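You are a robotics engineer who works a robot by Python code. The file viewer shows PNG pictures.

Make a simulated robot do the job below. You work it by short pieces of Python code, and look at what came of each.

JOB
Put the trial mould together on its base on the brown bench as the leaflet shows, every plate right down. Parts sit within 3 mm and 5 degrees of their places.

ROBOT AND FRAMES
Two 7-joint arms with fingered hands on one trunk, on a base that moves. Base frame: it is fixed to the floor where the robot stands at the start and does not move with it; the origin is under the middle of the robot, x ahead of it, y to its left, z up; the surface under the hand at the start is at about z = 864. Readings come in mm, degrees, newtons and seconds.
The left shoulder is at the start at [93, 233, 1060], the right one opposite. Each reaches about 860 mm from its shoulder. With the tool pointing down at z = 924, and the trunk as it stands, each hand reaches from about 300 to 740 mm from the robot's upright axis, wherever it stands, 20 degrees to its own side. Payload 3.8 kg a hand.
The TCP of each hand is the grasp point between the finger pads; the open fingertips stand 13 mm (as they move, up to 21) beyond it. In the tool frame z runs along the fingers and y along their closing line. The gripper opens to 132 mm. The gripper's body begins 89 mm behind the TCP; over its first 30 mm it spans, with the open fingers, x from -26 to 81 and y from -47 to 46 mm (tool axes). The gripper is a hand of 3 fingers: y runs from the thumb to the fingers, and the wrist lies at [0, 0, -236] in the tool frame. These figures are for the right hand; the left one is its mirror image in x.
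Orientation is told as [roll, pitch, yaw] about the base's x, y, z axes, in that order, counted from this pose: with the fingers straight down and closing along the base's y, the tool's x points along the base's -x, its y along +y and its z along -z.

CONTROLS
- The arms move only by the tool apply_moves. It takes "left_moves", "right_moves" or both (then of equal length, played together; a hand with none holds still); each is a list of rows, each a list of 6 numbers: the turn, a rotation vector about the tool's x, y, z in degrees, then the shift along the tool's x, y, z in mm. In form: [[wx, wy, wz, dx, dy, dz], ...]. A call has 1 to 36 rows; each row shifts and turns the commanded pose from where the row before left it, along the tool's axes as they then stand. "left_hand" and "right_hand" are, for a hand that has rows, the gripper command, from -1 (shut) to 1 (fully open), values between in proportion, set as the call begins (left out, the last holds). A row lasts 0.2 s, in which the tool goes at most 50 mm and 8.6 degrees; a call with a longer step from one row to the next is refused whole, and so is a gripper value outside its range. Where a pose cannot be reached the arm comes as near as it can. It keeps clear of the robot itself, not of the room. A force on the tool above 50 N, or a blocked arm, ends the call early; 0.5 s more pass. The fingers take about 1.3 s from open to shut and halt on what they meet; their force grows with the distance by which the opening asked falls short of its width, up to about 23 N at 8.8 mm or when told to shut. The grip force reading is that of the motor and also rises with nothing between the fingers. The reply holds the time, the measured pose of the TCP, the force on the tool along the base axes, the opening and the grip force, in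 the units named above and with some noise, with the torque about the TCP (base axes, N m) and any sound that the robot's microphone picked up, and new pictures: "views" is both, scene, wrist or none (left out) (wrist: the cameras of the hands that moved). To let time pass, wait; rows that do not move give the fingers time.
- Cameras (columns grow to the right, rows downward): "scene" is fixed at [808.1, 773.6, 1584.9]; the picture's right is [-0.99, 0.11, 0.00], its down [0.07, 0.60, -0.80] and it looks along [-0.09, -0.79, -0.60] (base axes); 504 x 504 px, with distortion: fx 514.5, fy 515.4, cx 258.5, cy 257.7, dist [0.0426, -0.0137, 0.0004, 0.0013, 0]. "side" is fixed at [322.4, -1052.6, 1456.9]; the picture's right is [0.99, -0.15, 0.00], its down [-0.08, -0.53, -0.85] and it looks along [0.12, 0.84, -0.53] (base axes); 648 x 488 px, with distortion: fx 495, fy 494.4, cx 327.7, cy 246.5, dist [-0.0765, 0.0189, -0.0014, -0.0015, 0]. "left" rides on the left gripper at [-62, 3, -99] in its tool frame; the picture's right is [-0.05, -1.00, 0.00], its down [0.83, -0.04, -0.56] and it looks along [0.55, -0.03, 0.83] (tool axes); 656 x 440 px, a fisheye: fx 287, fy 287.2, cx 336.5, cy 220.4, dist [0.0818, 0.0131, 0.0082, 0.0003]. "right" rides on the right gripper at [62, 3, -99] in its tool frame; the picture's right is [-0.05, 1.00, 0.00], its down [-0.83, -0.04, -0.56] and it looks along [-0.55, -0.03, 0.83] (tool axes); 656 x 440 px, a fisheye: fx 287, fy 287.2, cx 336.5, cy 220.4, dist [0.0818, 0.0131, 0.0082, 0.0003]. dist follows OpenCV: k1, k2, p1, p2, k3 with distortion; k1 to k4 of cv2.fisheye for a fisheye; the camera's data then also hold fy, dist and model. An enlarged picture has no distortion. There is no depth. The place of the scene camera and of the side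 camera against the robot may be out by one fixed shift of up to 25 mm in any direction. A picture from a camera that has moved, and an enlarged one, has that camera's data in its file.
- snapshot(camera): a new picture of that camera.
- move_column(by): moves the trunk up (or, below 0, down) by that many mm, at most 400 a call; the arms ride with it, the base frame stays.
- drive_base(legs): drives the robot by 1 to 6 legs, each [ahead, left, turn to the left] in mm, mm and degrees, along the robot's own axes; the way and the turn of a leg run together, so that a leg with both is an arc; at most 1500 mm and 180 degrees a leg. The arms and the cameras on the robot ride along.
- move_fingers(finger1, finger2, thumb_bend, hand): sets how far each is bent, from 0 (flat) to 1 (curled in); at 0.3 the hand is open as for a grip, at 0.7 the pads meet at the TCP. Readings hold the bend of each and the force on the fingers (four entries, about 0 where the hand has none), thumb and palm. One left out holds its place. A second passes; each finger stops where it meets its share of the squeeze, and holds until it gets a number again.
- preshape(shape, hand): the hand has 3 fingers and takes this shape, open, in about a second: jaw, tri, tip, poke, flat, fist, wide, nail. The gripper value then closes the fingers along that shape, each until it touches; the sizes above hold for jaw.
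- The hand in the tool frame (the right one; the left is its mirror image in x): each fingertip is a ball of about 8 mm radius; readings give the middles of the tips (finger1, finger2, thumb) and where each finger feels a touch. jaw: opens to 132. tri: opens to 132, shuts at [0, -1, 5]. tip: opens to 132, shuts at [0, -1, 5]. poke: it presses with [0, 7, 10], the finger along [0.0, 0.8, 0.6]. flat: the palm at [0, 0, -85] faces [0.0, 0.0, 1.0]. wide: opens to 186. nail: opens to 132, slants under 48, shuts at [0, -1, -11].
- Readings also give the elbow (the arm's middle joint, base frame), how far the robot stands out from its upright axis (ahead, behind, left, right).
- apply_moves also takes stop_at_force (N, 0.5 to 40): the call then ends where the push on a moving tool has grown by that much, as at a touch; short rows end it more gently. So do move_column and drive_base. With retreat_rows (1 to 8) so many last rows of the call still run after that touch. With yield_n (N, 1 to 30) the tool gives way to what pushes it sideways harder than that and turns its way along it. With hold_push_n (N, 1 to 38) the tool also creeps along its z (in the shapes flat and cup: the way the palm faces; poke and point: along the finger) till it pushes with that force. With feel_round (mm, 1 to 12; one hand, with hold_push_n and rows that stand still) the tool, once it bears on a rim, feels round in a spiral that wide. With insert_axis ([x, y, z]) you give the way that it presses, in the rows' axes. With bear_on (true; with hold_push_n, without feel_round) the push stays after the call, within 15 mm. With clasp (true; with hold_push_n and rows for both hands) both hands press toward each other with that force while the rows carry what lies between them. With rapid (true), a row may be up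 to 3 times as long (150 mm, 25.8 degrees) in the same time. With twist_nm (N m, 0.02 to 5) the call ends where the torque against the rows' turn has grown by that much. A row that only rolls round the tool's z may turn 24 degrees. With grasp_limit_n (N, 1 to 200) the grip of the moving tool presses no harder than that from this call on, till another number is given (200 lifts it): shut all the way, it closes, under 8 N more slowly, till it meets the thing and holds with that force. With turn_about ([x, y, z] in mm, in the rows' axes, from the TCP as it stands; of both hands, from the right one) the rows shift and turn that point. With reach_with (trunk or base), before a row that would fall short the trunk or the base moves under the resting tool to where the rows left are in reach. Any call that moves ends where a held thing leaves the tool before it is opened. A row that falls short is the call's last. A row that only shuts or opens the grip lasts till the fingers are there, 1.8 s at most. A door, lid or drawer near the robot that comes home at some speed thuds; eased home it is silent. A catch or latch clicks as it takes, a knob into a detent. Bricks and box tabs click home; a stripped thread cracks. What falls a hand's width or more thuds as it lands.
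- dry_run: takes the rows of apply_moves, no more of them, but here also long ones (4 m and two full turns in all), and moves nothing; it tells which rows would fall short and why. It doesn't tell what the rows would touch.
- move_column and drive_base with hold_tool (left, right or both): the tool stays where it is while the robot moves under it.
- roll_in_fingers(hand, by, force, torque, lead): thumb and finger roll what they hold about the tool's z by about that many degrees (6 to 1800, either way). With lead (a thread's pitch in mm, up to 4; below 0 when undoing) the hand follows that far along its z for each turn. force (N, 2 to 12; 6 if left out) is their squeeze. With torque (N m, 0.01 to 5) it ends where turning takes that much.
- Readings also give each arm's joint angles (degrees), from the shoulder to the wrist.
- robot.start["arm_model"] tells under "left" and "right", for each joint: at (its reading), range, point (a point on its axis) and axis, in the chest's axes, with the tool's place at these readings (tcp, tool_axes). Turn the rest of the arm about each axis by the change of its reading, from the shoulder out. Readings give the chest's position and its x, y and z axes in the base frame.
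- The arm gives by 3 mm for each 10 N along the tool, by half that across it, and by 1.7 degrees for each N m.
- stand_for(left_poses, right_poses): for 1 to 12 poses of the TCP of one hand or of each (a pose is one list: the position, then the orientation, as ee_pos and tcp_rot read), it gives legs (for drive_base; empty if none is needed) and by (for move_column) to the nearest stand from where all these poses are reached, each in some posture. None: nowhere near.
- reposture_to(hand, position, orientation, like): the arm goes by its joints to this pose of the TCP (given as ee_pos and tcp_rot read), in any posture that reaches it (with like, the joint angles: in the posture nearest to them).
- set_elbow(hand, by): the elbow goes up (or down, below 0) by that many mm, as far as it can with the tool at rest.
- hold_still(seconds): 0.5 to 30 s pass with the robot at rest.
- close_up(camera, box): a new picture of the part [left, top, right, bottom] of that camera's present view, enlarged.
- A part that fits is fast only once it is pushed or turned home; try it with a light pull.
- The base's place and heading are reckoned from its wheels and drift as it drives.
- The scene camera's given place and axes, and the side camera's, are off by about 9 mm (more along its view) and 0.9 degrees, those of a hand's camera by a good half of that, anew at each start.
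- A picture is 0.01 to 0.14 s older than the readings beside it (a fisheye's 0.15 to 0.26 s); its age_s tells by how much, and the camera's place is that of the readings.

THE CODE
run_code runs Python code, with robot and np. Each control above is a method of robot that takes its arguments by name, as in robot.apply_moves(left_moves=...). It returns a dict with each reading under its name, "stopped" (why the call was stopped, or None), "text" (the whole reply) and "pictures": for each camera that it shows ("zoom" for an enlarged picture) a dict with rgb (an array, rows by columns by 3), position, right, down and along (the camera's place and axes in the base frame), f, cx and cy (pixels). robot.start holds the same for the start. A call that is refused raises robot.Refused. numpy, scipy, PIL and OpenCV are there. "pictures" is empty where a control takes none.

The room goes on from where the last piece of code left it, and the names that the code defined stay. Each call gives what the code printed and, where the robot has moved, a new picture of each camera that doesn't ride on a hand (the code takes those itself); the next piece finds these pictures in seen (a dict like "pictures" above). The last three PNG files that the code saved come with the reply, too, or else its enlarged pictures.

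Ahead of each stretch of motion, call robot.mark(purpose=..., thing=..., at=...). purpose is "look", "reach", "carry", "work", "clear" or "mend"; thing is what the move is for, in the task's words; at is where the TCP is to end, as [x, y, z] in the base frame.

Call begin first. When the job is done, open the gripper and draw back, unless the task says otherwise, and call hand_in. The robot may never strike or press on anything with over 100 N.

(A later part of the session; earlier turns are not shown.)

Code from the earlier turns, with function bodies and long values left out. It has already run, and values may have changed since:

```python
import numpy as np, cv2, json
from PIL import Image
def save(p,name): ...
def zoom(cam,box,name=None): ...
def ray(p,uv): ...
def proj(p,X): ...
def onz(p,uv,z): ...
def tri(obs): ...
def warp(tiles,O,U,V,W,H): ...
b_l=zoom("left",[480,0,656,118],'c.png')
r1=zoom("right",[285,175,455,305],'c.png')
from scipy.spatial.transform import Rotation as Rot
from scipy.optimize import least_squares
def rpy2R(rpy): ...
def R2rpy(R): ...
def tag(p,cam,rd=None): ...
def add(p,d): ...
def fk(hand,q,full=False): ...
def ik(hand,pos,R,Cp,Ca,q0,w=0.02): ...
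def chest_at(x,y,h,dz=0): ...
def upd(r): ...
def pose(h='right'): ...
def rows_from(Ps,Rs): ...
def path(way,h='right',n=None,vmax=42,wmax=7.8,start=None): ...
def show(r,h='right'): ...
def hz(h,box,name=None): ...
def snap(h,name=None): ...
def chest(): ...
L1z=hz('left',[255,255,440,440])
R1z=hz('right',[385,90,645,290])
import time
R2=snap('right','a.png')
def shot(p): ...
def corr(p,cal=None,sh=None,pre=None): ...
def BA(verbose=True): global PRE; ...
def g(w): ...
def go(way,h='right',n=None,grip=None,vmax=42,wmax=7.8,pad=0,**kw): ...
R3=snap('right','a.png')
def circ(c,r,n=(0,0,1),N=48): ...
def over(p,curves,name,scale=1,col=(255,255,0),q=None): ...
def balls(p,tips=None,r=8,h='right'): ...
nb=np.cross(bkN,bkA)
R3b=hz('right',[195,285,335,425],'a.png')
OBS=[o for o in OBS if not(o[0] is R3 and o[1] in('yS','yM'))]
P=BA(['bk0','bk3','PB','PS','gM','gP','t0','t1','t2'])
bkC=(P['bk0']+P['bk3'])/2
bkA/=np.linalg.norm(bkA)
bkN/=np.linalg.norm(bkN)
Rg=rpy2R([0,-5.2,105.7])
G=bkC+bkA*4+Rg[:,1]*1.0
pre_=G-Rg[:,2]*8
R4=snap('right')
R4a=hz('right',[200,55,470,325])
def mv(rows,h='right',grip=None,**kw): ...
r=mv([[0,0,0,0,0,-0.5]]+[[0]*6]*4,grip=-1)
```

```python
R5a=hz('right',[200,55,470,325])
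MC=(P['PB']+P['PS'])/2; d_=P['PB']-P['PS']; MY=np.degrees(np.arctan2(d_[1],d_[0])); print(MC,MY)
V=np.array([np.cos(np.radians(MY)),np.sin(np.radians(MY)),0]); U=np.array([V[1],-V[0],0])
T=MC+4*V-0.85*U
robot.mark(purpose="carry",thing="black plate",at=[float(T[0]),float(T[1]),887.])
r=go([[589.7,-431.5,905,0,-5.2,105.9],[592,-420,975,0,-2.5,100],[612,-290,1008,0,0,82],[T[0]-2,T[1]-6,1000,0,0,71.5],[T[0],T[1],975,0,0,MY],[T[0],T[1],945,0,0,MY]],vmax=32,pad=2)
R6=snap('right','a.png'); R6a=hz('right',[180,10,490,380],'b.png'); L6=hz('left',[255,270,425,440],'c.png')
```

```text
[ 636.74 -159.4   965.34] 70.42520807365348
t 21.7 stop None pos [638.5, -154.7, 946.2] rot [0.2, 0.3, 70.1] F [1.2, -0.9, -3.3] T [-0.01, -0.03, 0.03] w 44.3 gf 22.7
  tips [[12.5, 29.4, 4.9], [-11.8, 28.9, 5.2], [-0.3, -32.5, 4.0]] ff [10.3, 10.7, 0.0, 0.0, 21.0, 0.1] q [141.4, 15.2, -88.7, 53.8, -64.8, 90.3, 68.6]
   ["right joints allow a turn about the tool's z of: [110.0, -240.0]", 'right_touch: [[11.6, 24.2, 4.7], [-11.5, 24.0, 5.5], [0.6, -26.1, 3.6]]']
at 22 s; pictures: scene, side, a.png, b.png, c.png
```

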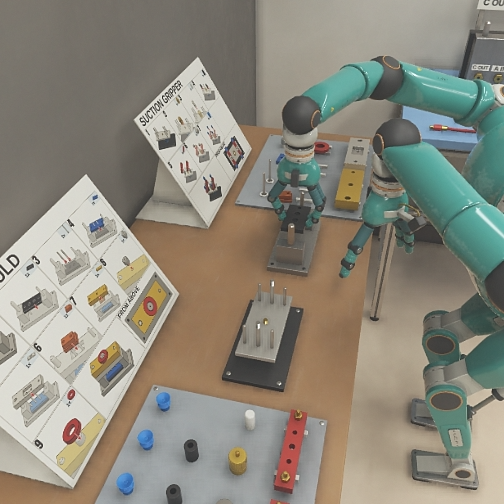

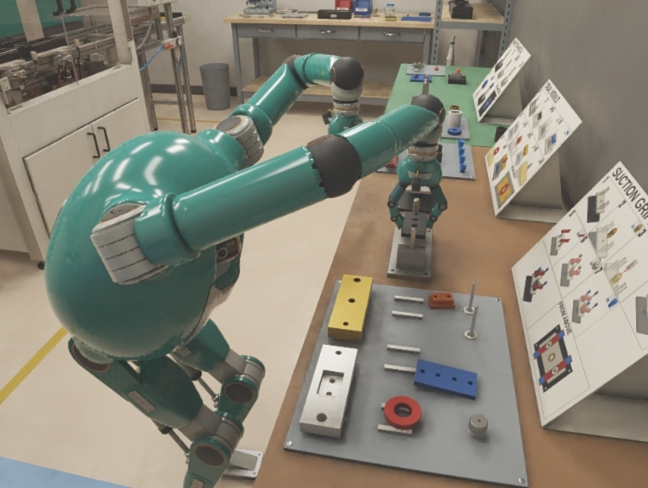

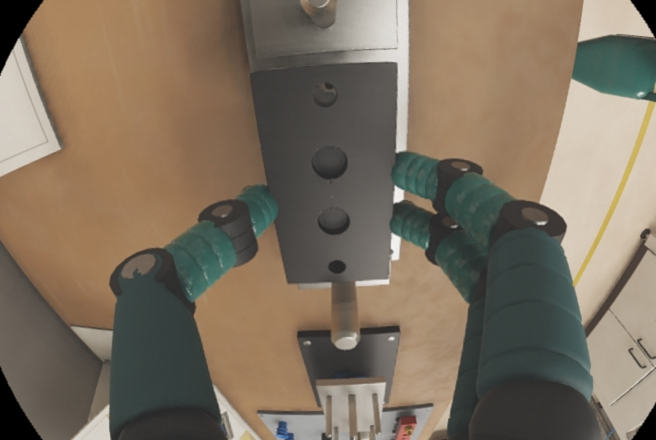

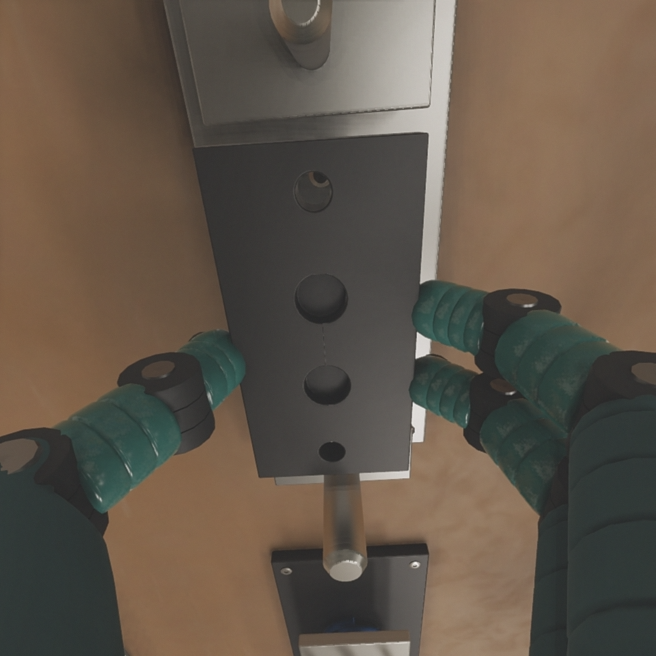

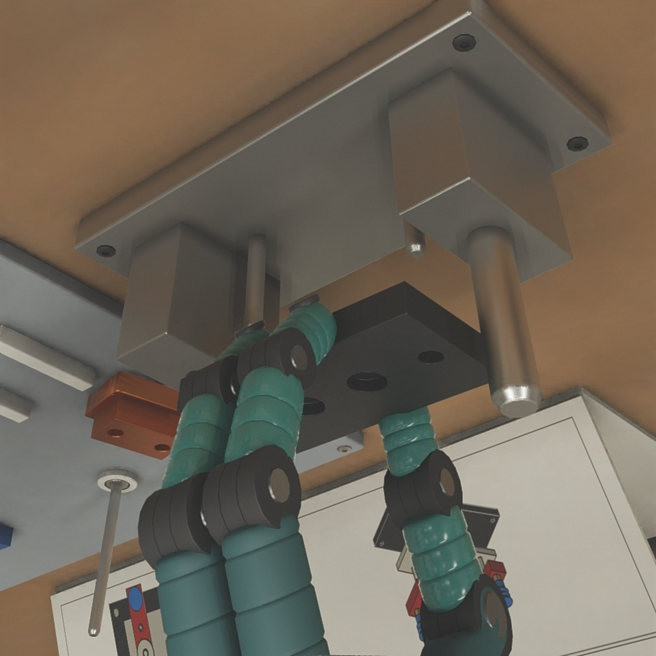

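```python
def camtool(p):
    Rc=np.array([p['right'],p['down'],p['along']]).T
    return p['Rt'].T@Rc, p['Rt'].T@(p['position']-p['tcp'])
CT={}
for h,ps in (('right',[r1,R1z,R2,R3,R4]),('left',[b_l,L1z])):
    c=[camtool(p) for p in ps]; print([x[1] for x in c])
    CT[h]=(Rot.from_matrix([x[0] for x in c]).mean().as_matrix(),np.mean([x[1] for x in c],0))
def tag(p,cam,rd=None):
    p['cam']=cam
    if cam in('left','right'):
        Rc=np.array([p['right'],p['down'],p['along']]).T
        p['Rt']=Rot.from_matrix(Rc@CT[cam][0].T).as_matrix(); p['tcp']=p['position']-p['Rt']@CT[cam][1]
    return p
R6n=hz('right',[240,0,410,130],'a.png'); R6f=hz('right',[275,235,415,375],'b.png'); R6m=hz('right',[235,50,415,295],'c.png')
print(R6n['tcp'],R2rpy(R6n['Rt']),R6['position'],R6n['position'])
```

```text
[array([ 63.5 ,   2.27, -99.3 ]), array([  63.17,    4.17, -100.8 ]), array([ 63.42,   4.29, -99.68]), array([  62.64,    3.26, -100.  ]), array([ 62.36,   4.1 , -99.28])]
[array([-61.2,   2.4, -98.1]), array([-62.41,   5.72, -98.69])]
[ 637.43 -154.67  943.7 ] [ 0.19  0.16 70.01] [ 612.9 -212.5 1043.7] [ 612.9 -212.5 1043.7]
at 22 s; pictures: a.png, b.png, c.png
```

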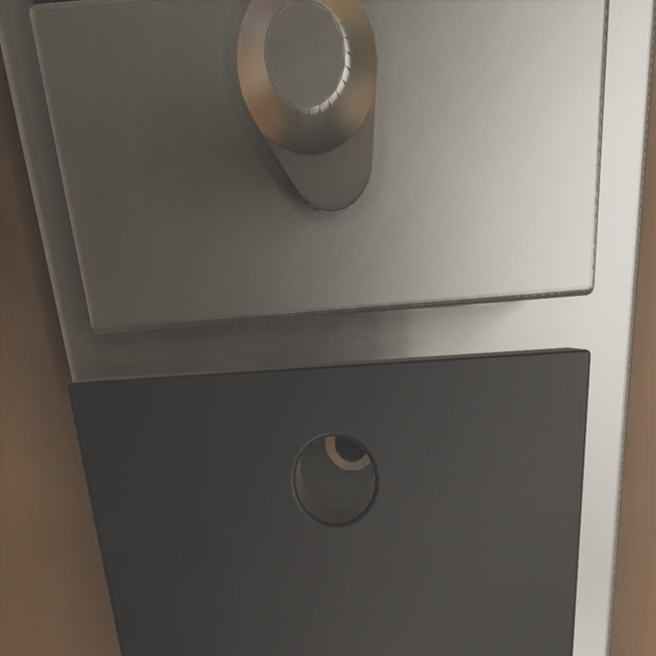

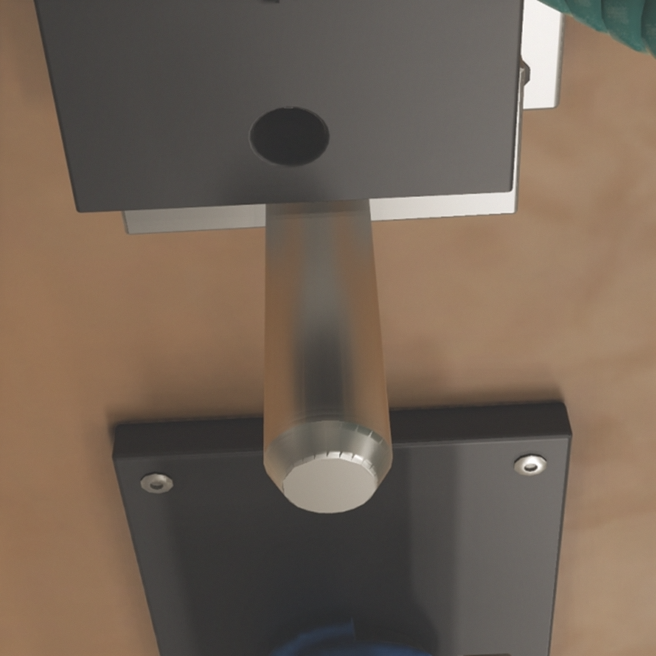

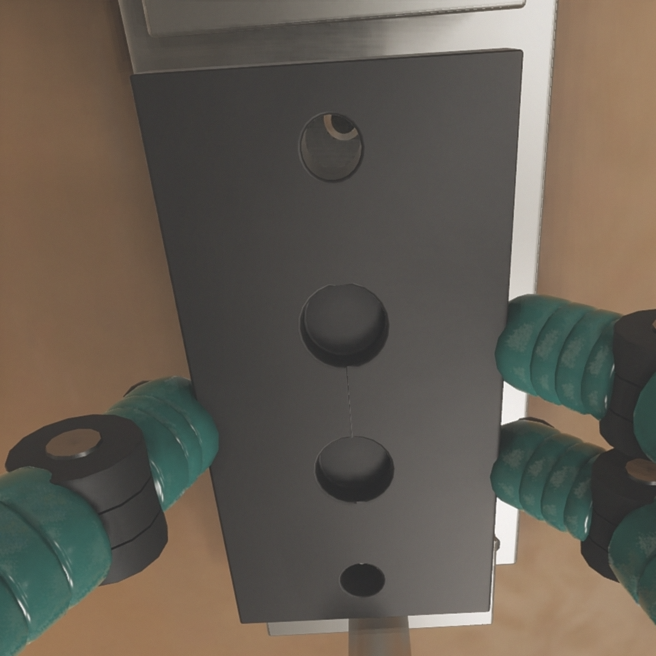

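```python
from scipy.ndimage import map_coordinates, gaussian_filter
def Tm(x): # x: [x,y,z,roll,pitch,yaw] -> R,t  (object X across, Y along; yaw = heading of Y)
    return Rot.from_euler('xyz',[x[3],x[4],x[5]-90],degrees=True).as_matrix() if False else Rot.from_euler('z',x[5]-90,degrees=True).as_matrix()@Rot.from_euler('xy',[x[3],x[4]],degrees=True).as_matrix(), np.array(x[:3],float)
def C(x,y,z,r,a0=0,a1=360,N=36): 
    t=np.radians(np.linspace(a0,a1,N)); return ('c',np.c_[x+r*np.cos(t),y+r*np.sin(t),z+0*t])
def S(a,b,N=20,t0=0.06,t1=0.94):
    t=np.linspace(t0,t1,N)[:,None]; return ('s',np.array(a,float)*(1-t)+np.array(b,float)*t)
def CY(x,y,z0,z1,r,N=12): return ('y',(x,y,z0,z1,r,N))
def curves(feats,R,t,q):
    out=[]
    for k,d in feats:
        if k=='y':
            x,y,z0,z1,r,N=d; c=R.T@(q['position']-t); e=c[:2]-[x,y]; L=max(np.linalg.norm(e),r*1.001); a=np.arctan2(e[1],e[0]); b=np.arccos(r/L)
            for s in(1,-1):
                z=np.linspace(z0,z1,N); out.append(np.c_[np.full(N,x+r*np.cos(a+s*b)),np.full(N,y+r*np.sin(a+s*b)),z]@R.T+t)
        else: out.append(d@R.T+t)
    return out
def prep(p):
    if 'blur' not in p: p['blur']=[gaussian_filter(np.sqrt(p['rgb'][...,c].astype(np.float32))*16,1.0) for c in range(3)]
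    return p['blur']
def find_edges(p,cv_,q,w,thr=1.0):
    B=prep(p); H,W=B[0].shape; uv=[];nn=[]
    for c in cv_:
        u=proj(q,c); tt=np.gradient(u,axis=0); tt/=np.linalg.norm(tt,axis=1,keepdims=True)+1e-9; uv.append(u); nn.append(np.c_[-tt[:,1],tt[:,0]])
    uv=np.vstack(uv); nn=np.vstack(nn); tt=np.c_[nn[:,1],-nn[:,0]]
    s=np.arange(-w-1,w+1.01,0.5); G=0
    for b in B:
        pr=0
        for o in(-1.5,0,1.5):
            xy=uv[:,None]+s[None,:,None]*nn[:,None]+o*tt[:,None]; pr=pr+map_coordinates(b,[xy[...,1],xy[...,0]],order=1,mode='nearest')/3
        G=G+np.gradient(pr,0.5,axis=1)**2
    G=np.sqrt(G/3); sc_=G*np.exp(-0.5*(s/(0.9*w))**2); sc_[:,:2]=0; sc_[:,-2:]=0
    j=sc_.argmax(1).clip(1,len(s)-2); i=np.arange(len(j)); a,b,c=G[i,j-1],G[i,j],G[i,j+1]
    ok=(b>thr)&(b>=a)&(b>=c)&(uv[:,0]>3)&(uv[:,0]<W-4)&(uv[:,1]>3)&(uv[:,1]<H-4)
    off=s[j]+0.5*np.clip(0.5*(a-c)/np.minimum(a-2*b+c,-1e-6),-1,1)
    return uv+off[:,None]*nn,nn,ok
def efit(views,x0,sig,ws=(14,9,5,3,2.5),name=None,scale=1,verbose=True,thr=1.0):
    """views: list of (pic, fn(x)->(feats,pose6)); sig: prior sd (0 = fixed)"""
    x0=np.array(x0,float); sig=np.array(sig,float); fr=sig>0; x=x0.copy(); qs=[corr(p) for p,_ in views]
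    def cur(x,i):
        f,ps=views[i][1](x); return curves(f,*Tm(ps),qs[i])
    for w in ws:
        E=[find_edges(p,cur(x,i),qs[i],w,thr) for i,(p,_) in enumerate(views)]
        def f(y):
            xx=x0.copy(); xx[fr]=y; r=[]
            for i,(e,n,ok) in enumerate(E): r.append((((proj(qs[i],np.vstack(cur(xx,i)))-e)*n).sum(1))[ok]/max(1,w/4))
            return np.r_[np.concatenate(r)]
        def ff(y):
            r=f(y); r=np.sign(r)*np.sqrt(np.log1p(r*r)); return np.r_[r,(y-x0[fr])/sig[fr]]
        s=least_squares(ff,x[fr],diff_step=None,x_scale=1.0,max_nfev=15); x[fr]=s.x
    r=f(s.x); sd=np.zeros(len(x)); sd[fr]=np.sqrt(np.diag(np.linalg.pinv(s.jac.T@s.jac)))
    if verbose: print('fit',x,'\n sd',sd,'n',len(r),'med',np.median(np.abs(r)).round(2))
    if name:
        ims=[]
        for i,(p,_) in enumerate(views):
            over(p,cur(x,i),'_t.png',1); im=np.array(Image.open('_t.png')); ims.append(cv2.resize(im,None,fx=scale*656/im.shape[0],fy=scale*656/im.shape[0],interpolation=cv2.INTER_AREA))
        Image.fromarray(np.hstack(ims)).save(name)
    return x
def pnp(pts,x0,sig,show_=True):
    """pts: list of (pic, uv, obj xyz)"""
    x0=np.array(x0,float); sig=np.array(sig,float); qs=[corr(p) for p,_,_ in pts]
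    def f(x):
        R,t=Tm(x); return np.r_[np.concatenate([proj(q,R@np.array(o,float)+t)[0]-uv for q,(p,uv,o) in zip(qs,pts)]),(x-x0)/sig]
    s=least_squares(f,x0,loss='soft_l1')
    if show_: print('pnp',s.x,'res',np.linalg.norm(s.fun[:-6].reshape(-1,2),axis=1).round(1))
    return s.x
for n_ in ['PB','PS','gM','gP','rM_HM','rM_HP','rM_LM','rM_LP','rP_HM','rP_HP','rP_LM','rP_LP','scHM','scHP','scLM','scLP']:
    d=P[n_]-MC; print(n_,np.array([d@U,d@V,P[n_][2]-915.3]))
xb=pnp([(R6n,(305,55),(0,-65.3,50)),(R6n,(93,334),(28.6,-52.1,0)),(R6n,(594,293),(-28.6,-52.1,0)),(R6n,(30,5),(28.6,-78.5,0)),(R6f,(330,485),(0,65.3,50)),(R6f,(127,234),(28.6,78.5,0)),(R6f,(517,213),(-28.6,78.5,0)),(R6n,(350,446),(0,-37.8,-6))],[MC[0],MC[1],915.3,0,0,MY],[5,5,5,1,1,2])
xp=pnp([(R6m,(331.5,146),(0,-37.8,0)),(R6m,(345,325.5),(0,-12.9,0)),(R6m,(355,469),(0,12.9,0)),(R6m,(362.5,579.5),(0,37.8,0)),(R6m,(131,75),(24.8,-47.7,0)),(R6m,(523,49),(-24.8,-47.7,0)),(R6m,(240,623.5),(24.8,47.7,0)),(R6m,(490,610.5),(-24.8,47.7,0))],[MC[0],MC[1],943,0,0,MY],[5,5,5,3,3,3])
```

```text
PB [ 0.   65.35 50.19]
PS [ -0.   -65.35  49.88]
gM [ -0.12 -37.47  -5.79]
gP [-0.45 38.19 -6.14]
rM_HM [ 28.64 -78.58   0.08]
rM_HP [ 28.32 -52.01   0.05]
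rM_LM [-28.42 -79.35  -0.09]
rM_LP [-28.19 -52.62   0.19]
rP_HM [28.47 52.82  0.09]
rP_HP [28.08 79.37  0.02]
rP_LM [-28.43  52.26  -0.05]
rP_LP [-28.56  79.01   0.19]
scHM [ 35.03 -89.45 -43.14]
scHP [ 34.83  89.77 -43.04]
scLM [-34.58 -89.79 -43.13]
scLP [-35.08  89.58 -43.18]
pnp [ 634.24 -159.07  915.09    0.21   -0.15   70.56] res [ 0.7  4.7  3.5 11.2  3.4  2.1  1.1  4. ]
pnp [ 635.68 -159.77  939.95    1.56   -0.58   69.88] res [1.4 0.5 0.5 0.3 0.8 0.1 0.7 0.3]
at 22 s; pictures: none, as the robot has not moved
```

```python
RX,RY0,RY1,PY,PH,GY,GZ=28.4,52.4,79.0,65.4,50.0,37.8,-6.0
def near_f(x):
    rs,fs,ch=x[6],x[7],x[10]
    return [C(0,-PY,PH,fs),C(0,-PY,PH-ch,rs),C(0,-PY,0,rs,30,150,12),S((RX,-RY0,0),(-RX,-RY0,0)),S((RX,-RY0,0),(RX,-RY1,0)),S((-RX,-RY0,0),(-RX,-RY1,0))],x[:6]
def far_f(x):
    rb,fb,ch=x[8],x[9],x[11]
    return [C(0,PY,PH,fb),C(0,PY,PH-ch,rb,180,360,18),CY(0,PY,12,PH-ch,rb),S((RX,RY1,0),(8,RY1,0),10),S((-RX,RY1,0),(-10,RY1,0),10),S((-RX,RY1,0),(-RX,RY0,0),10),S((RX,RY1,0),(RX,RY1-4,0),4)],x[:6]
xb2=efit([(R6n,near_f),(R6f,far_f)],np.r_[xb,4.7,2.7,6.8,4.8,3,3],[3,3,3,1,1,1,1,1,1,1,1,1],name='a.png')
def bk_f(x):
    W,L,rh,rp,yp=x[6:11]
    return [C(0,-GY,0,rh),C(0,GY,0,rh),C(0,-yp,0,rp),C(0,yp,0,rp),S((W,-L,0),(W,-2,0)),S((W,18,0),(W,L,0)),S((-W,-L,0),(-W,-22,0)),S((-W,24,0),(-W,L,0)),S((W,L,0),(-W,L,0)),S((W,-L,0),(-W,-L,0))],x[:6]
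xp2=efit([(R6m,bk_f)],np.r_[xp,24.8,47.7,4.1,6.6,12.9],[3,3,3,3,3,3,1,1,1,1,1],ws=(6,4,3,2.5),name='b.png',scale=1.4,thr=0.6)
```

```text
fit [ 634.36 -159.33  915.11   -0.11   -0.3    70.54    4.43    2.44    6.91    4.87    3.24    3.08] 
 sd [0.02 0.02 0.04 0.04 0.02 0.01 0.02 0.01 0.03 0.03 0.16 0.06] n 163 med 0.22
fit [ 635.72 -159.79  940.35    1.12   -1.02   69.85   24.74   47.77    4.25    6.73   12.92] 
 sd [0.03 0.05 0.13 0.1  0.23 0.03 0.04 0.05 0.02 0.02 0.04] n 207 med 0.17
at 22 s; pictures: a.png, _t.png, b.png
```

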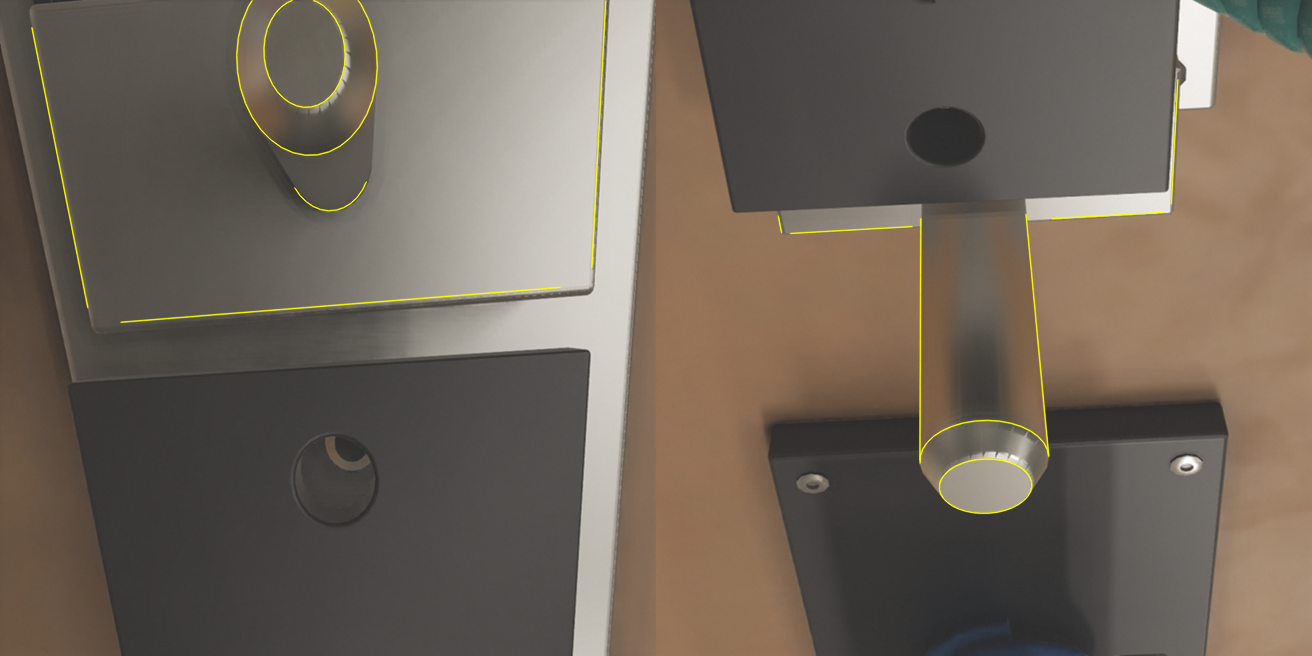

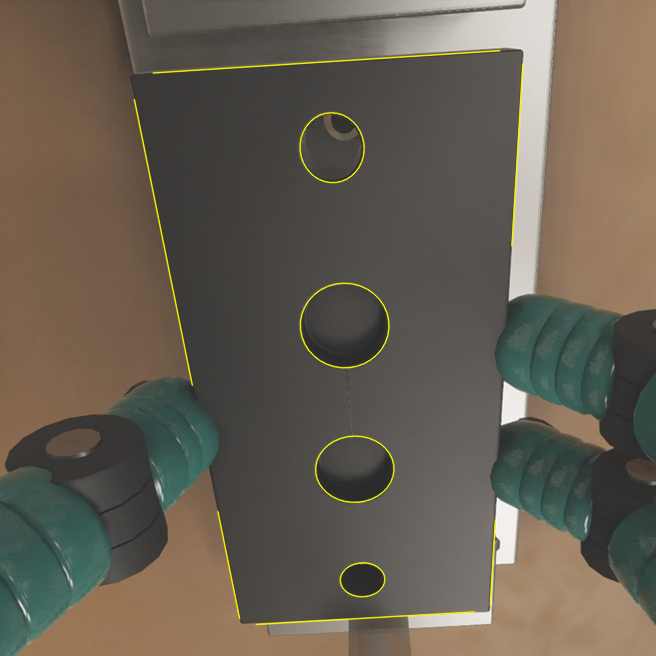

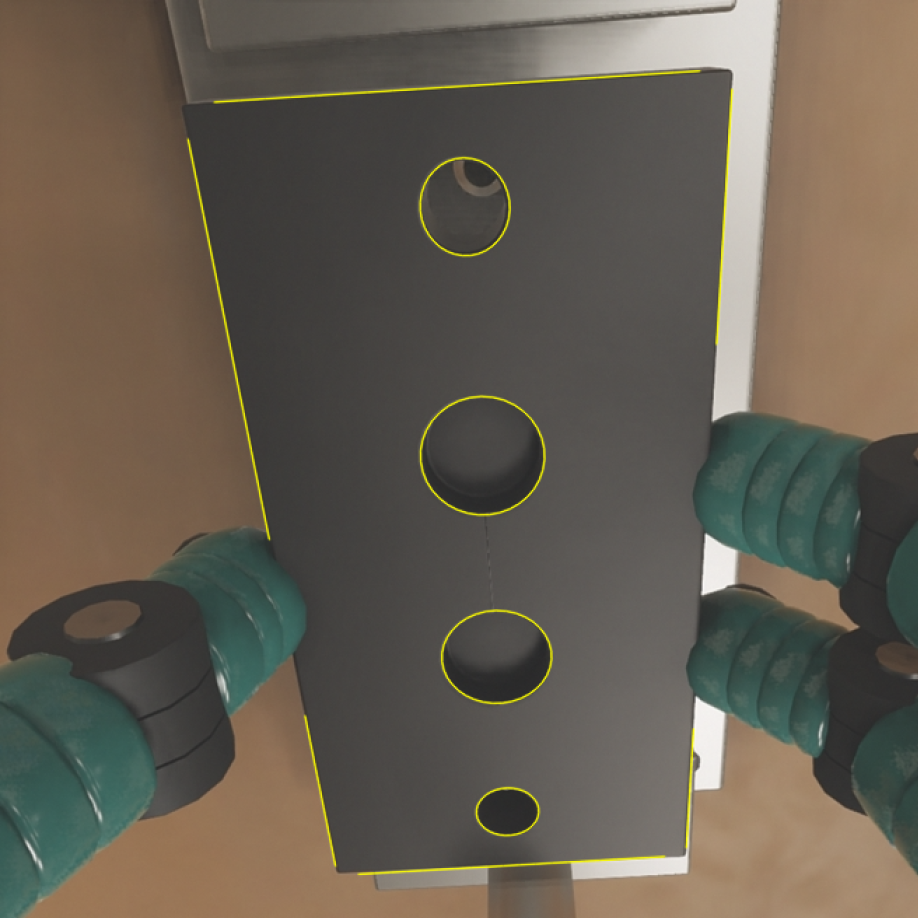

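```python
def over(p,curves,name,scale=1,col=(255,255,0),q=None):
    im=cv2.resize(p['rgb'],None,fx=scale,fy=scale,interpolation=cv2.INTER_CUBIC).copy(); q=corr(p) if q is None else q
    for c in curves:
        uv=np.clip((proj(q,c)+0.5)*scale-0.5,-5000,5000)
        if len(uv)==1: cv2.drawMarker(im,tuple(int(round(x)) for x in uv[0]),col,cv2.MARKER_CROSS,10,1)
        else: cv2.polylines(im,[np.round(uv*16).astype(np.int32)],False,col,1,cv2.LINE_AA,4)
    if name=='_t.png': Image.fromarray(im).save('_t.bmp'); return im
    Image.fromarray(im).save(name)
import inspect
def efit(views,x0,sig,ws=(14,9,5,3,2.5),name=None,scale=1,verbose=True,thr=1.0):
    x0=np.array(x0,float); sig=np.array(sig,float); fr=sig>0; x=x0.copy(); qs=[corr(p) for p,_ in views]
    def cur(x,i):
        f,ps=views[i][1](x); return curves(f,*Tm(ps),qs[i])
    for w in ws:
        E=[find_edges(p,cur(x,i),qs[i],w,thr) for i,(p,_) in enumerate(views)]
        def f(y):
            xx=x0.copy(); xx[fr]=y; r=[]
            for i,(e,n,ok) in enumerate(E): r.append((((proj(qs[i],np.vstack(cur(xx,i)))-e)*n).sum(1))[ok]/max(1,w/4))
            return np.concatenate(r)
        def ff(y):
            r=f(y); r=np.sign(r)*np.sqrt(np.log1p(r*r)); return np.r_[r,(y-x0[fr])/sig[fr]]
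        s=least_squares(ff,x[fr],max_nfev=15); x[fr]=s.x
    r=f(s.x); sd=np.zeros(len(x)); sd[fr]=np.sqrt(np.diag(np.linalg.pinv(s.jac.T@s.jac)))
    if verbose: print('fit',x,'\n sd',sd,'n',len(r),'med',np.median(np.abs(r)).round(2))
    if name:
        ims=[]
        for i,(p,_) in enumerate(views):
            im=over(p,cur(x,i),'_t.png',1); ims.append(cv2.resize(im,None,fx=scale*656/im.shape[0],fy=scale*656/im.shape[0],interpolation=cv2.INTER_AREA))
        Image.fromarray(np.hstack(ims)).save(name)
    return x
def rel(xp,xb):
    Rp,tp=Tm(xp); Rb,tb=Tm(xb); return np.r_[Rb.T@(tp-tb),np.degrees(Rot.from_matrix(Rb.T@Rp).as_rotvec())]
def align_rows(p,xp,xb,target,n=4,rot=1.0):
    Rp,tp=Tm(xp); Rb,tb=Tm(xb); dR=Rot.from_rotvec(rot*Rot.from_matrix(Rb@Rp.T).as_rotvec()).as_matrix()
    R0_,t0=p['Rt'],p['tcp']; R1_=dR@R0_; t1=Rb@np.array(target,float)+tb+dR@(t0-tp)
    v=np.minimum(1,np.minimum(np.arange(n)+0.8,n-np.arange(n)-0.4)/1.8); s=np.r_[0,np.cumsum(v)]/v.sum()
    sl=np.minimum(1,s*1.6); rv=Rot.from_matrix(R1_@R0_.T).as_rotvec(); d=t1-t0
    Ps=[t0+np.r_[d[:2]*b,d[2]*a] for a,b in zip(s,sl)]; Rs=[Rot.from_rotvec(rv*b).as_matrix()@R0_ for b in sl]
    return rows_from(Ps,Rs)
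def carry_pose(p_old,x_old,p_new):
    R,t=Tm(x_old); D=p_new['Rt']@p_old['Rt'].T; R=D@R; t=p_new['tcp']+D@(t-p_old['tcp'])
    e=Rot.from_matrix(R).as_euler('xyz',degrees=True); y=e[2]+90
    y=y+360*round((x_old[5]+R2rpy(p_new['Rt'])[2]-R2rpy(p_old['Rt'])[2]-y)/360)
    return np.r_[t,e[0],e[1],y,x_old[6:]]
print(rel(xp2,xb2))
rows=align_rows(R6m,xp2,xb2,[0,0,8],n=5)
r=mv(rows+[[0]*6]*2,stop_at_force=8)
R7n=hz('right',[225,0,425,130]); R7f=hz('right',[265,245,435,415]); R7m=hz('right',[235,50,415,295])
def near_f(x):
    rs,fs,ch=x[6],x[7],x[10]
    return [C(0,-PY,PH,fs),C(0,-PY,PH-ch,rs),C(0,-PY,0,rs,30,150,12),S((RX,-RY0+0.3,0),(-RX,-RY0+0.3,0)),S((RX,-RY0,0),(RX,-RY1,0)),S((-RX,-RY0,0),(-RX,-RY1,0))],x[:6]
xb3=efit([(R7n,near_f),(R7f,far_f)],xb2,[3,3,3,1,1,1]+[0]*6,name='a.png')
xp3=efit([(R7m,bk_f)],carry_pose(R6m,xp2,R7m),[3,3,3,3,3,3]+[0]*5,ws=(6,4,3,2.5),name='b.png',thr=0.6)
print(rel(xp3,xb3))
```

```text
[ 1.57 -0.02 25.24  1.23 -0.72 -0.69]
t 23.3 stop None pos [636.4, -155.8, 928.8] rot [0.9, 1.1, 71.0] F [0.0, 0.5, -4.2] T [0.07, -0.01, 0.0] w 44.3 gf 23.1
  tips [[12.5, 29.4, 4.9], [-11.8, 28.9, 5.2], [-0.3, -32.5, 4.0]] ff [10.3, 10.7, 0.0, 0.0, 21.0, 0.0] q [140.0, 14.5, -89.3, 53.9, -65.3, 89.9, 68.0]
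   ["right joints allow a turn about the tool's z of: [110.0, -240.0]", 'right_touch: [[11.1, 24.6, 4.4], [-11.7, 24.0, 6.0], [-0.9, -25.7, 3.7]]']
fit [ 635.36 -158.59  915.99   -0.63   -0.03   69.3     4.43    2.44    6.91    4.87    3.24    3.08] 
 sd [0.03 0.04 0.07 0.07 0.06 0.02 0.   0.   0.   0.   0.   0.  ] n 90 med 0.35
fit [ 636.11 -159.97  924.14    0.12   -0.21   70.83   24.74   47.77    4.25    6.73   12.92] 
 sd [0.02 0.02 0.06 0.08 0.23 0.03 0.   0.   0.   0.   0.  ] n 192 med 0.19
[ 1.19 -1.11  8.14  0.75 -0.18  1.52]
at 23 s; pictures: scene, side, a.png, b.png
```

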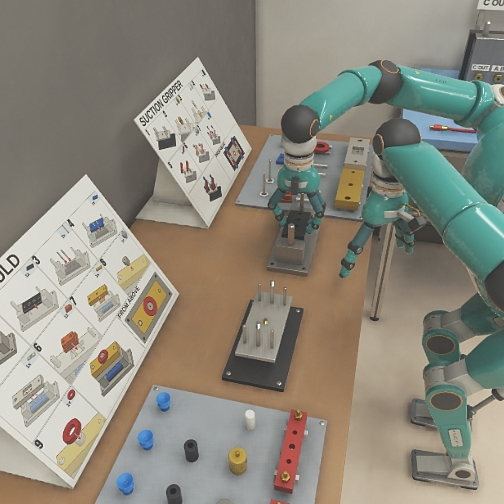

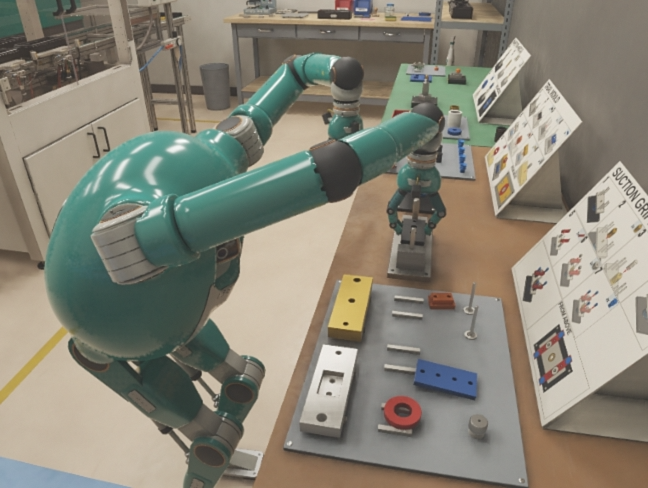

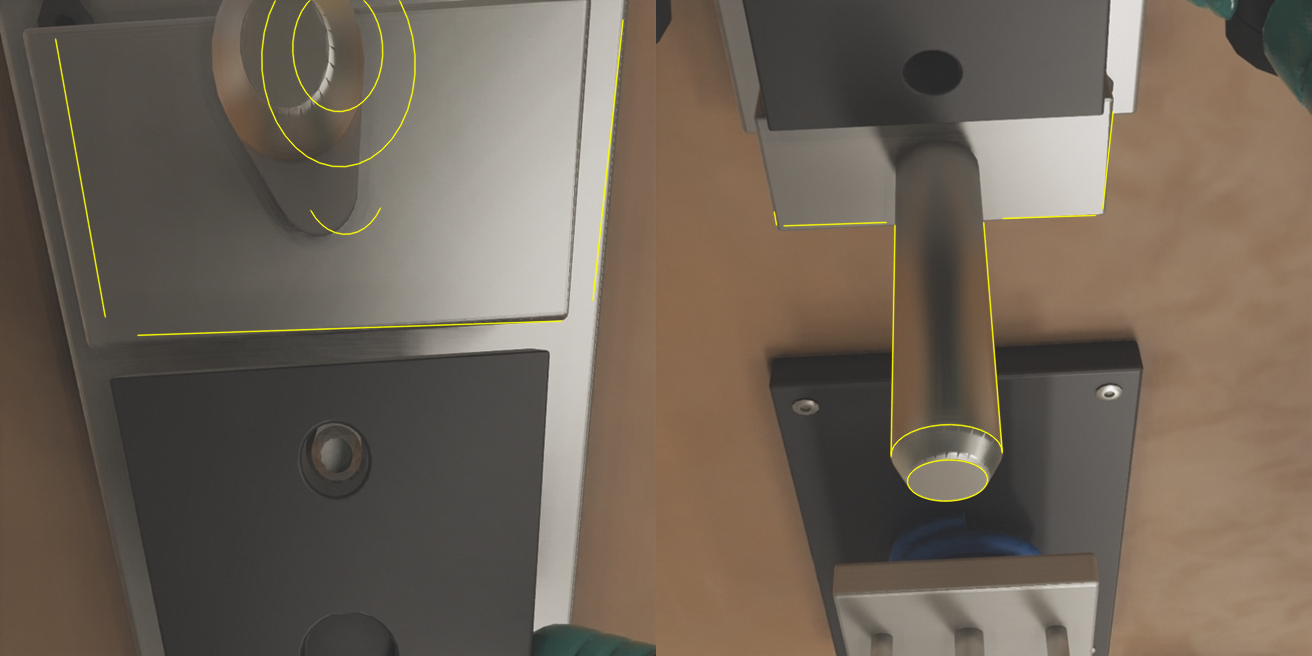

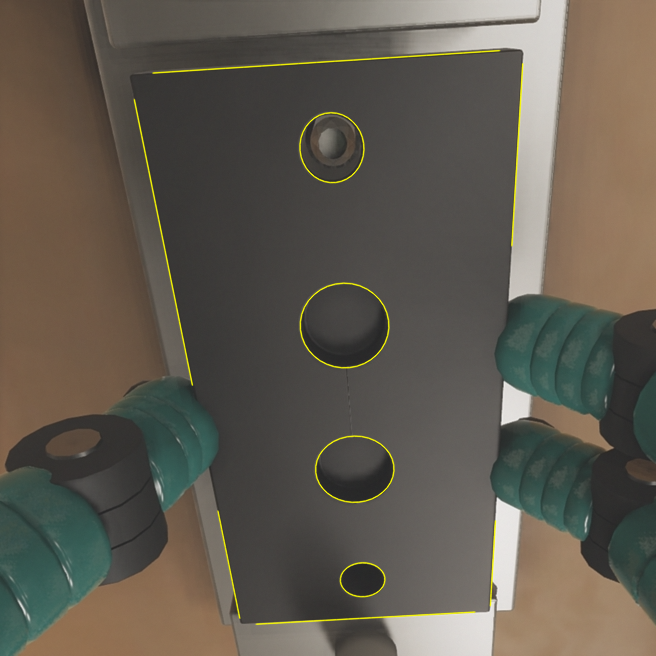

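```python
def gmaps(p,sg):
    k='g%g'%sg
    if k not in p:
        B=prep(p); gx=np.stack([np.gradient(b,axis=1) for b in B]); gy=np.stack([np.gradient(b,axis=0) for b in B])
        Jxx,Jxy,Jyy=(gx*gx).mean(0),(gx*gy).mean(0),(gy*gy).mean(0); m=np.sqrt(Jxx+Jyy)+1e-6; wgt=np.tanh(m/2.5)**2/m**2
        p[k]=[gaussian_filter(J*wgt,sg)*sg for J in(Jxx,Jxy,Jyy)]
    return p[k]
def coarse(views,x0,sig,idx=range(6),seed=0):
    rng=np.random.default_rng(seed); x0=np.array(x0,float); idx=list(idx); sig=np.array(sig,float); D=[]
    for p,fn in views:
        q=corr(p)
        def uvf(x):
            f,ps=fn(x); return [proj(q,c) for c in curves(f,*Tm(ps),q)]
        u=uvf(x0); tt=np.vstack([np.gradient(a,axis=0) for a in u]); tt/=np.linalg.norm(tt,axis=1,keepdims=True)+1e-9; u0=np.vstack(u); J=[]
        for i in idx:
            x=x0.copy(); x[i]+=0.5; J.append((np.vstack(uvf(x))-u0)/0.5)
        D.append((p,u0,np.array(J),np.c_[-tt[:,1],tt[:,0]]))
    def score(Y,sg):
        s=0
        for p,u0,J,n in D:
            u=u0+np.einsum('ki,inj->knj',Y,J); M=gmaps(p,sg); co=[u[...,1],u[...,0]]
            a,b,c=[map_coordinates(m,co,order=0,cval=0) for m in M]
            s=s+(a*n[:,0]**2+2*b*n[:,0]*n[:,1]+c*n[:,1]**2).sum(1)
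        return s-0.5*((Y/sig)**2).sum(1)
    Y=rng.normal(size=(5000,len(idx)))*sig
    for sg,sp,keep in((6,0.3,150),(4,0.18,80),(3,0.1,40),(2,0.06,20),(1.5,0.03,10),(1.5,0.02,1)):
        s=score(Y,sg); Y=Y[np.argsort(-s)[:keep]]
        if keep>1: Y=np.vstack([Y,np.repeat(Y,2500//keep,0)+rng.normal(size=(2500//keep*keep,len(idx)))*sig*sp])
    x=x0.copy(); x[idx]+=Y[0]; return x
def fit(views,x0,sig,name=None,csig=(1.8,1.8,1.5,0.4,0.4,0.6),**kw):
    x=coarse(views,x0,csig); return efit(views,x,sig,ws=(7,4,3,2.5),name=name,**kw)
def near_f(x):
    rs,fs,ch=x[6],x[7],x[10]
    return [C(0,-PY,PH,fs),C(0,-PY,PH-ch,rs),C(0,-PY,0,rs,30,150,12),S((RX,-RY0+0.3,0),(-RX,-RY0+0.3,0)),S((RX,-RY0,0),(RX,-RY1,0)),S((-RX,-RY0,0),(-RX,-RY1,0))],x[:6]
def far_f(x):
    rb,fb,ch=x[8],x[9],x[11]
    return [C(0,PY,PH,fb),C(0,PY,PH-ch,rb,180,360,18),CY(0,PY,12,PH-ch,rb),S((RX,RY1,0),(8,RY1,0),10),S((-RX,RY1,0),(-10,RY1,0),10),S((-RX,RY1,0),(-RX,RY0,0),10),S((RX,RY1,0),(RX,RY0,0),10)],x[:6]
xb3=fit([(R7n,near_f),(R7f,far_f)],xb2,[3,3,3,1,1,1]+[0]*6,name='a.png')
print(rel(xp3,xb3)); print(R7n['tcp'],R2rpy(R7n['Rt']))
```

```text
fit [ 636.94 -159.16  915.64   -0.14   -0.32   70.62    4.43    2.44    6.91    4.87    3.24    3.08] 
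 sd [0.02 0.02 0.03 0.03 0.02 0.01 0.   0.   0.   0.   0.   0.  ] n 184 med 0.27
[-0.47 -1.06  8.5   0.26  0.11  0.2 ]
[ 637.76 -154.77  927.39] [ 0.82  1.16 70.96]
at 23 s; pictures: a.png
```

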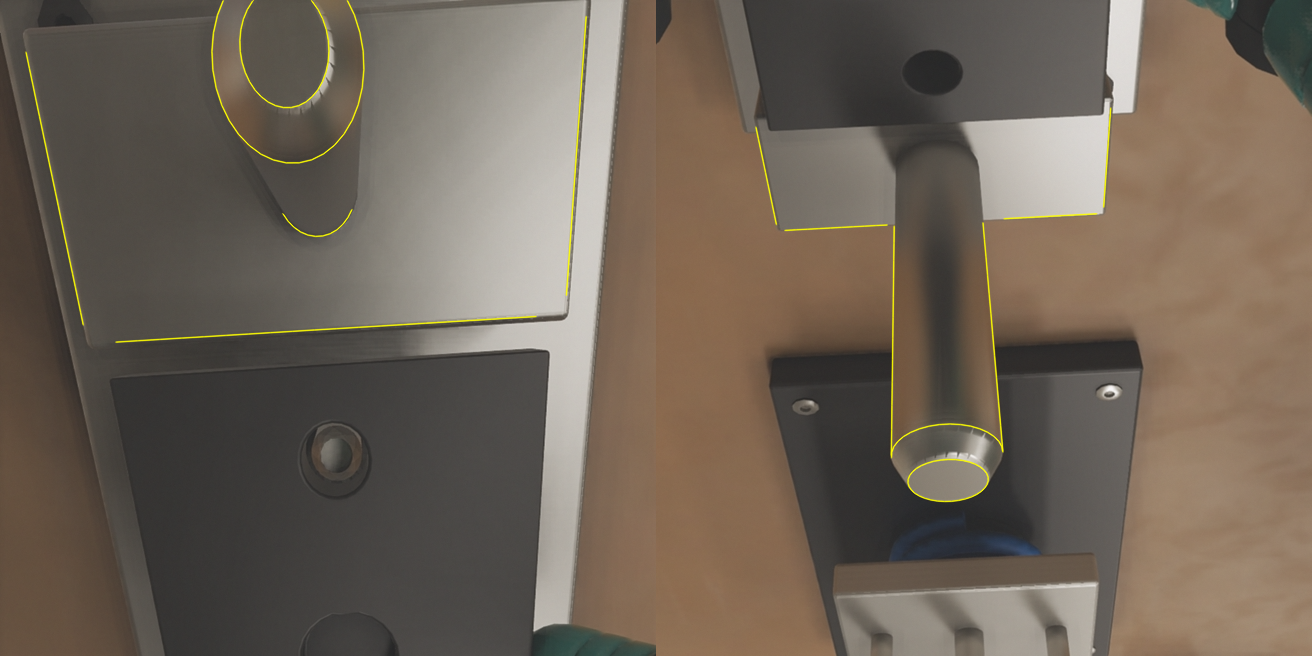

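```python
def down_rows(p,xp,xb,xy,steps,rot=1.0,first=2):
    """first rows take out the sideways error, then straight down the base's axis"""
    Rp,tp=Tm(xp); Rb,tb=Tm(xb); dR=Rot.from_rotvec(rot*Rot.from_matrix(Rb@Rp.T).as_rotvec()).as_matrix()
    R0_,t0=p['Rt'],p['tcp']; z0=rel(xp,xb)[2]; t1=Rb@np.array([xy[0],xy[1],z0])+tb+dR@(t0-tp); rv=Rot.from_matrix(dR).as_rotvec()
    Ps=[t0];Rs=[R0_]; dz=0
    for i,s in enumerate(steps):
        b=min(1,(i+1)/first); dz+=s; Ps.append(t0+(t1-t0)*b-Rb[:,2]*dz); Rs.append(Rot.from_rotvec(rv*b).as_matrix()@R0_)
    return rows_from(Ps,Rs)
rows=down_rows(R7m,xp3,xb3,[0,0],[1.5,2.5,3,3,4,5,5,5,4,3,2,2,2,2,1.5])
r=mv(rows,stop_at_force=7)
time.sleep(0.3); R8=snap('right','a.png'); L8=hz('left',[255,250,435,430],'b.png')
```

```text
t 26.9 stop stopped in row 15 (right hand): the force on the tool changed by as much as was asked; the commanded pose now lies on the row's line, as far along as the tool got pos [637.7, -154.8, 888.9] rot [0.6, 1.5, 70.5] F [0.5, 0.5, -3.0] T [0.05, -0.03, 0.02] w 44.5 gf 23.8
  tips [[12.5, 29.4, 4.9], [-11.8, 28.9, 5.2], [-0.3, -32.5, 4.0]] ff [10.2, 12.7, 0.0, 0.0, 22.7, 0.1] q [138.5, 13.9, -93.0, 55.9, -65.0, 85.5, 69.3]
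   ["right joints allow a turn about the tool's z of: [110.0, -240.0]", "stopped in row 15 (right hand): the force on the tool changed by as much as was asked; the commanded pose now lies on the row's line, as far along as the tool got", 'right_touch: [[11.6, 23.6, 5.1], [-12.0, 23.3, 6.5], [-0.1, -25.8, 3.8]]']
at 27 s; pictures: scene, side, a.png, b.png
```

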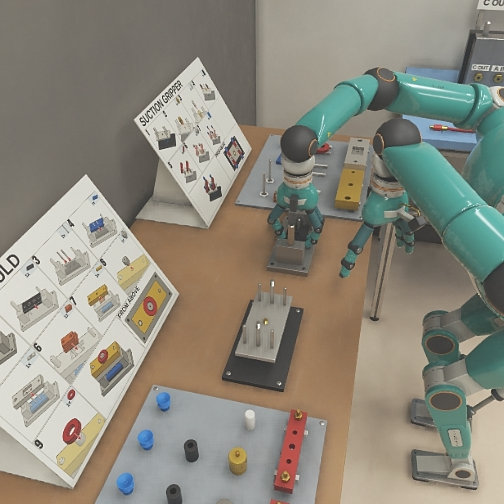

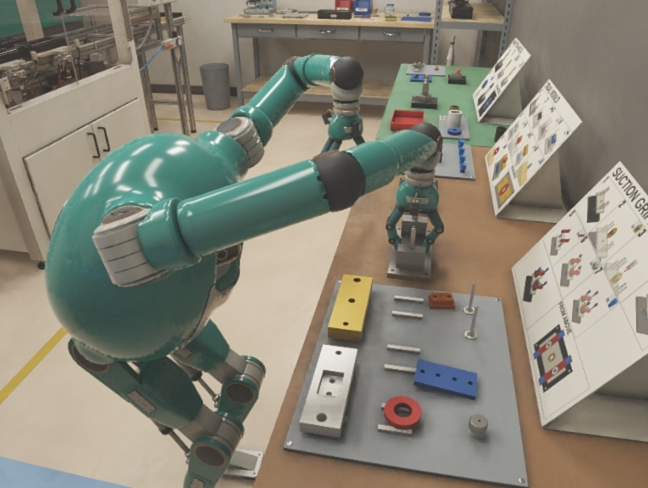

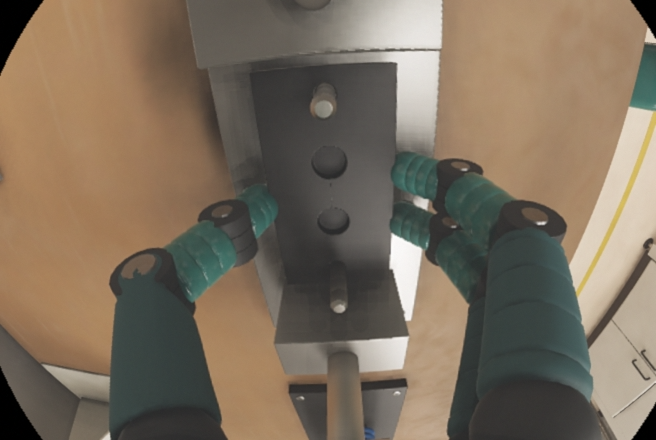

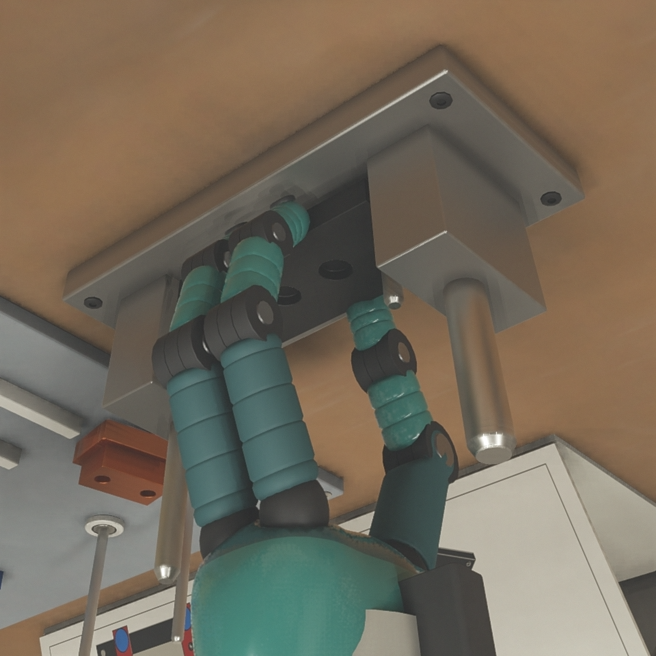

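```python
robot.mark(purpose="clear",thing="black plate",at=[637.7,-154.8,985.])
r=mv([[0]*6]*3,grip=g(62))
p_,r_=pose()
r=go([[p_[0],p_[1],985,0,0,70.5]],vmax=25,pad=1)
R9=snap('right','a.png'); L9=hz('left',[255,250,435,430],'b.png')
```

```text
t 28.5 stop None pos [637.2, -155.3, 887.8] rot [0.7, 1.6, 70.5] F [-1.0, 0.5, 0.2] T [0.03, 0.02, -0.03] w 62.0 gf 0.1
  tips [[12.0, 38.8, 5.4], [-11.7, 38.8, 5.3], [0.1, -40.5, 4.0]] ff [0.0, 0.0, 0.0, 0.0, 0.1, 0.0] q [138.5, 14.1, -93.0, 56.3, -65.0, 85.5, 69.5]
   ["right joints allow a turn about the tool's z of: [110.0, -240.0]"]
t 30.3 stop None pos [638.0, -155.4, 985.6] rot [0.2, -0.1, 70.5] F [0.3, -0.6, 1.3] T [-0.02, 0.0, 0.02] w 62.0 gf 0.0
  tips [[12.0, 38.8, 5.4], [-11.7, 38.8, 5.3], [0.1, -40.5, 4.0]] ff [0.0, 0.0, 0.0, 0.1, 0.0, 0.0] q [145.8, 15.0, -88.6, 49.4, -61.7, 94.1, 65.9]
   ["right joints allow a turn about the tool's z of: [110.0, -240.0]"]
at 30 s; pictures: scene, side, a.png, b.png
```

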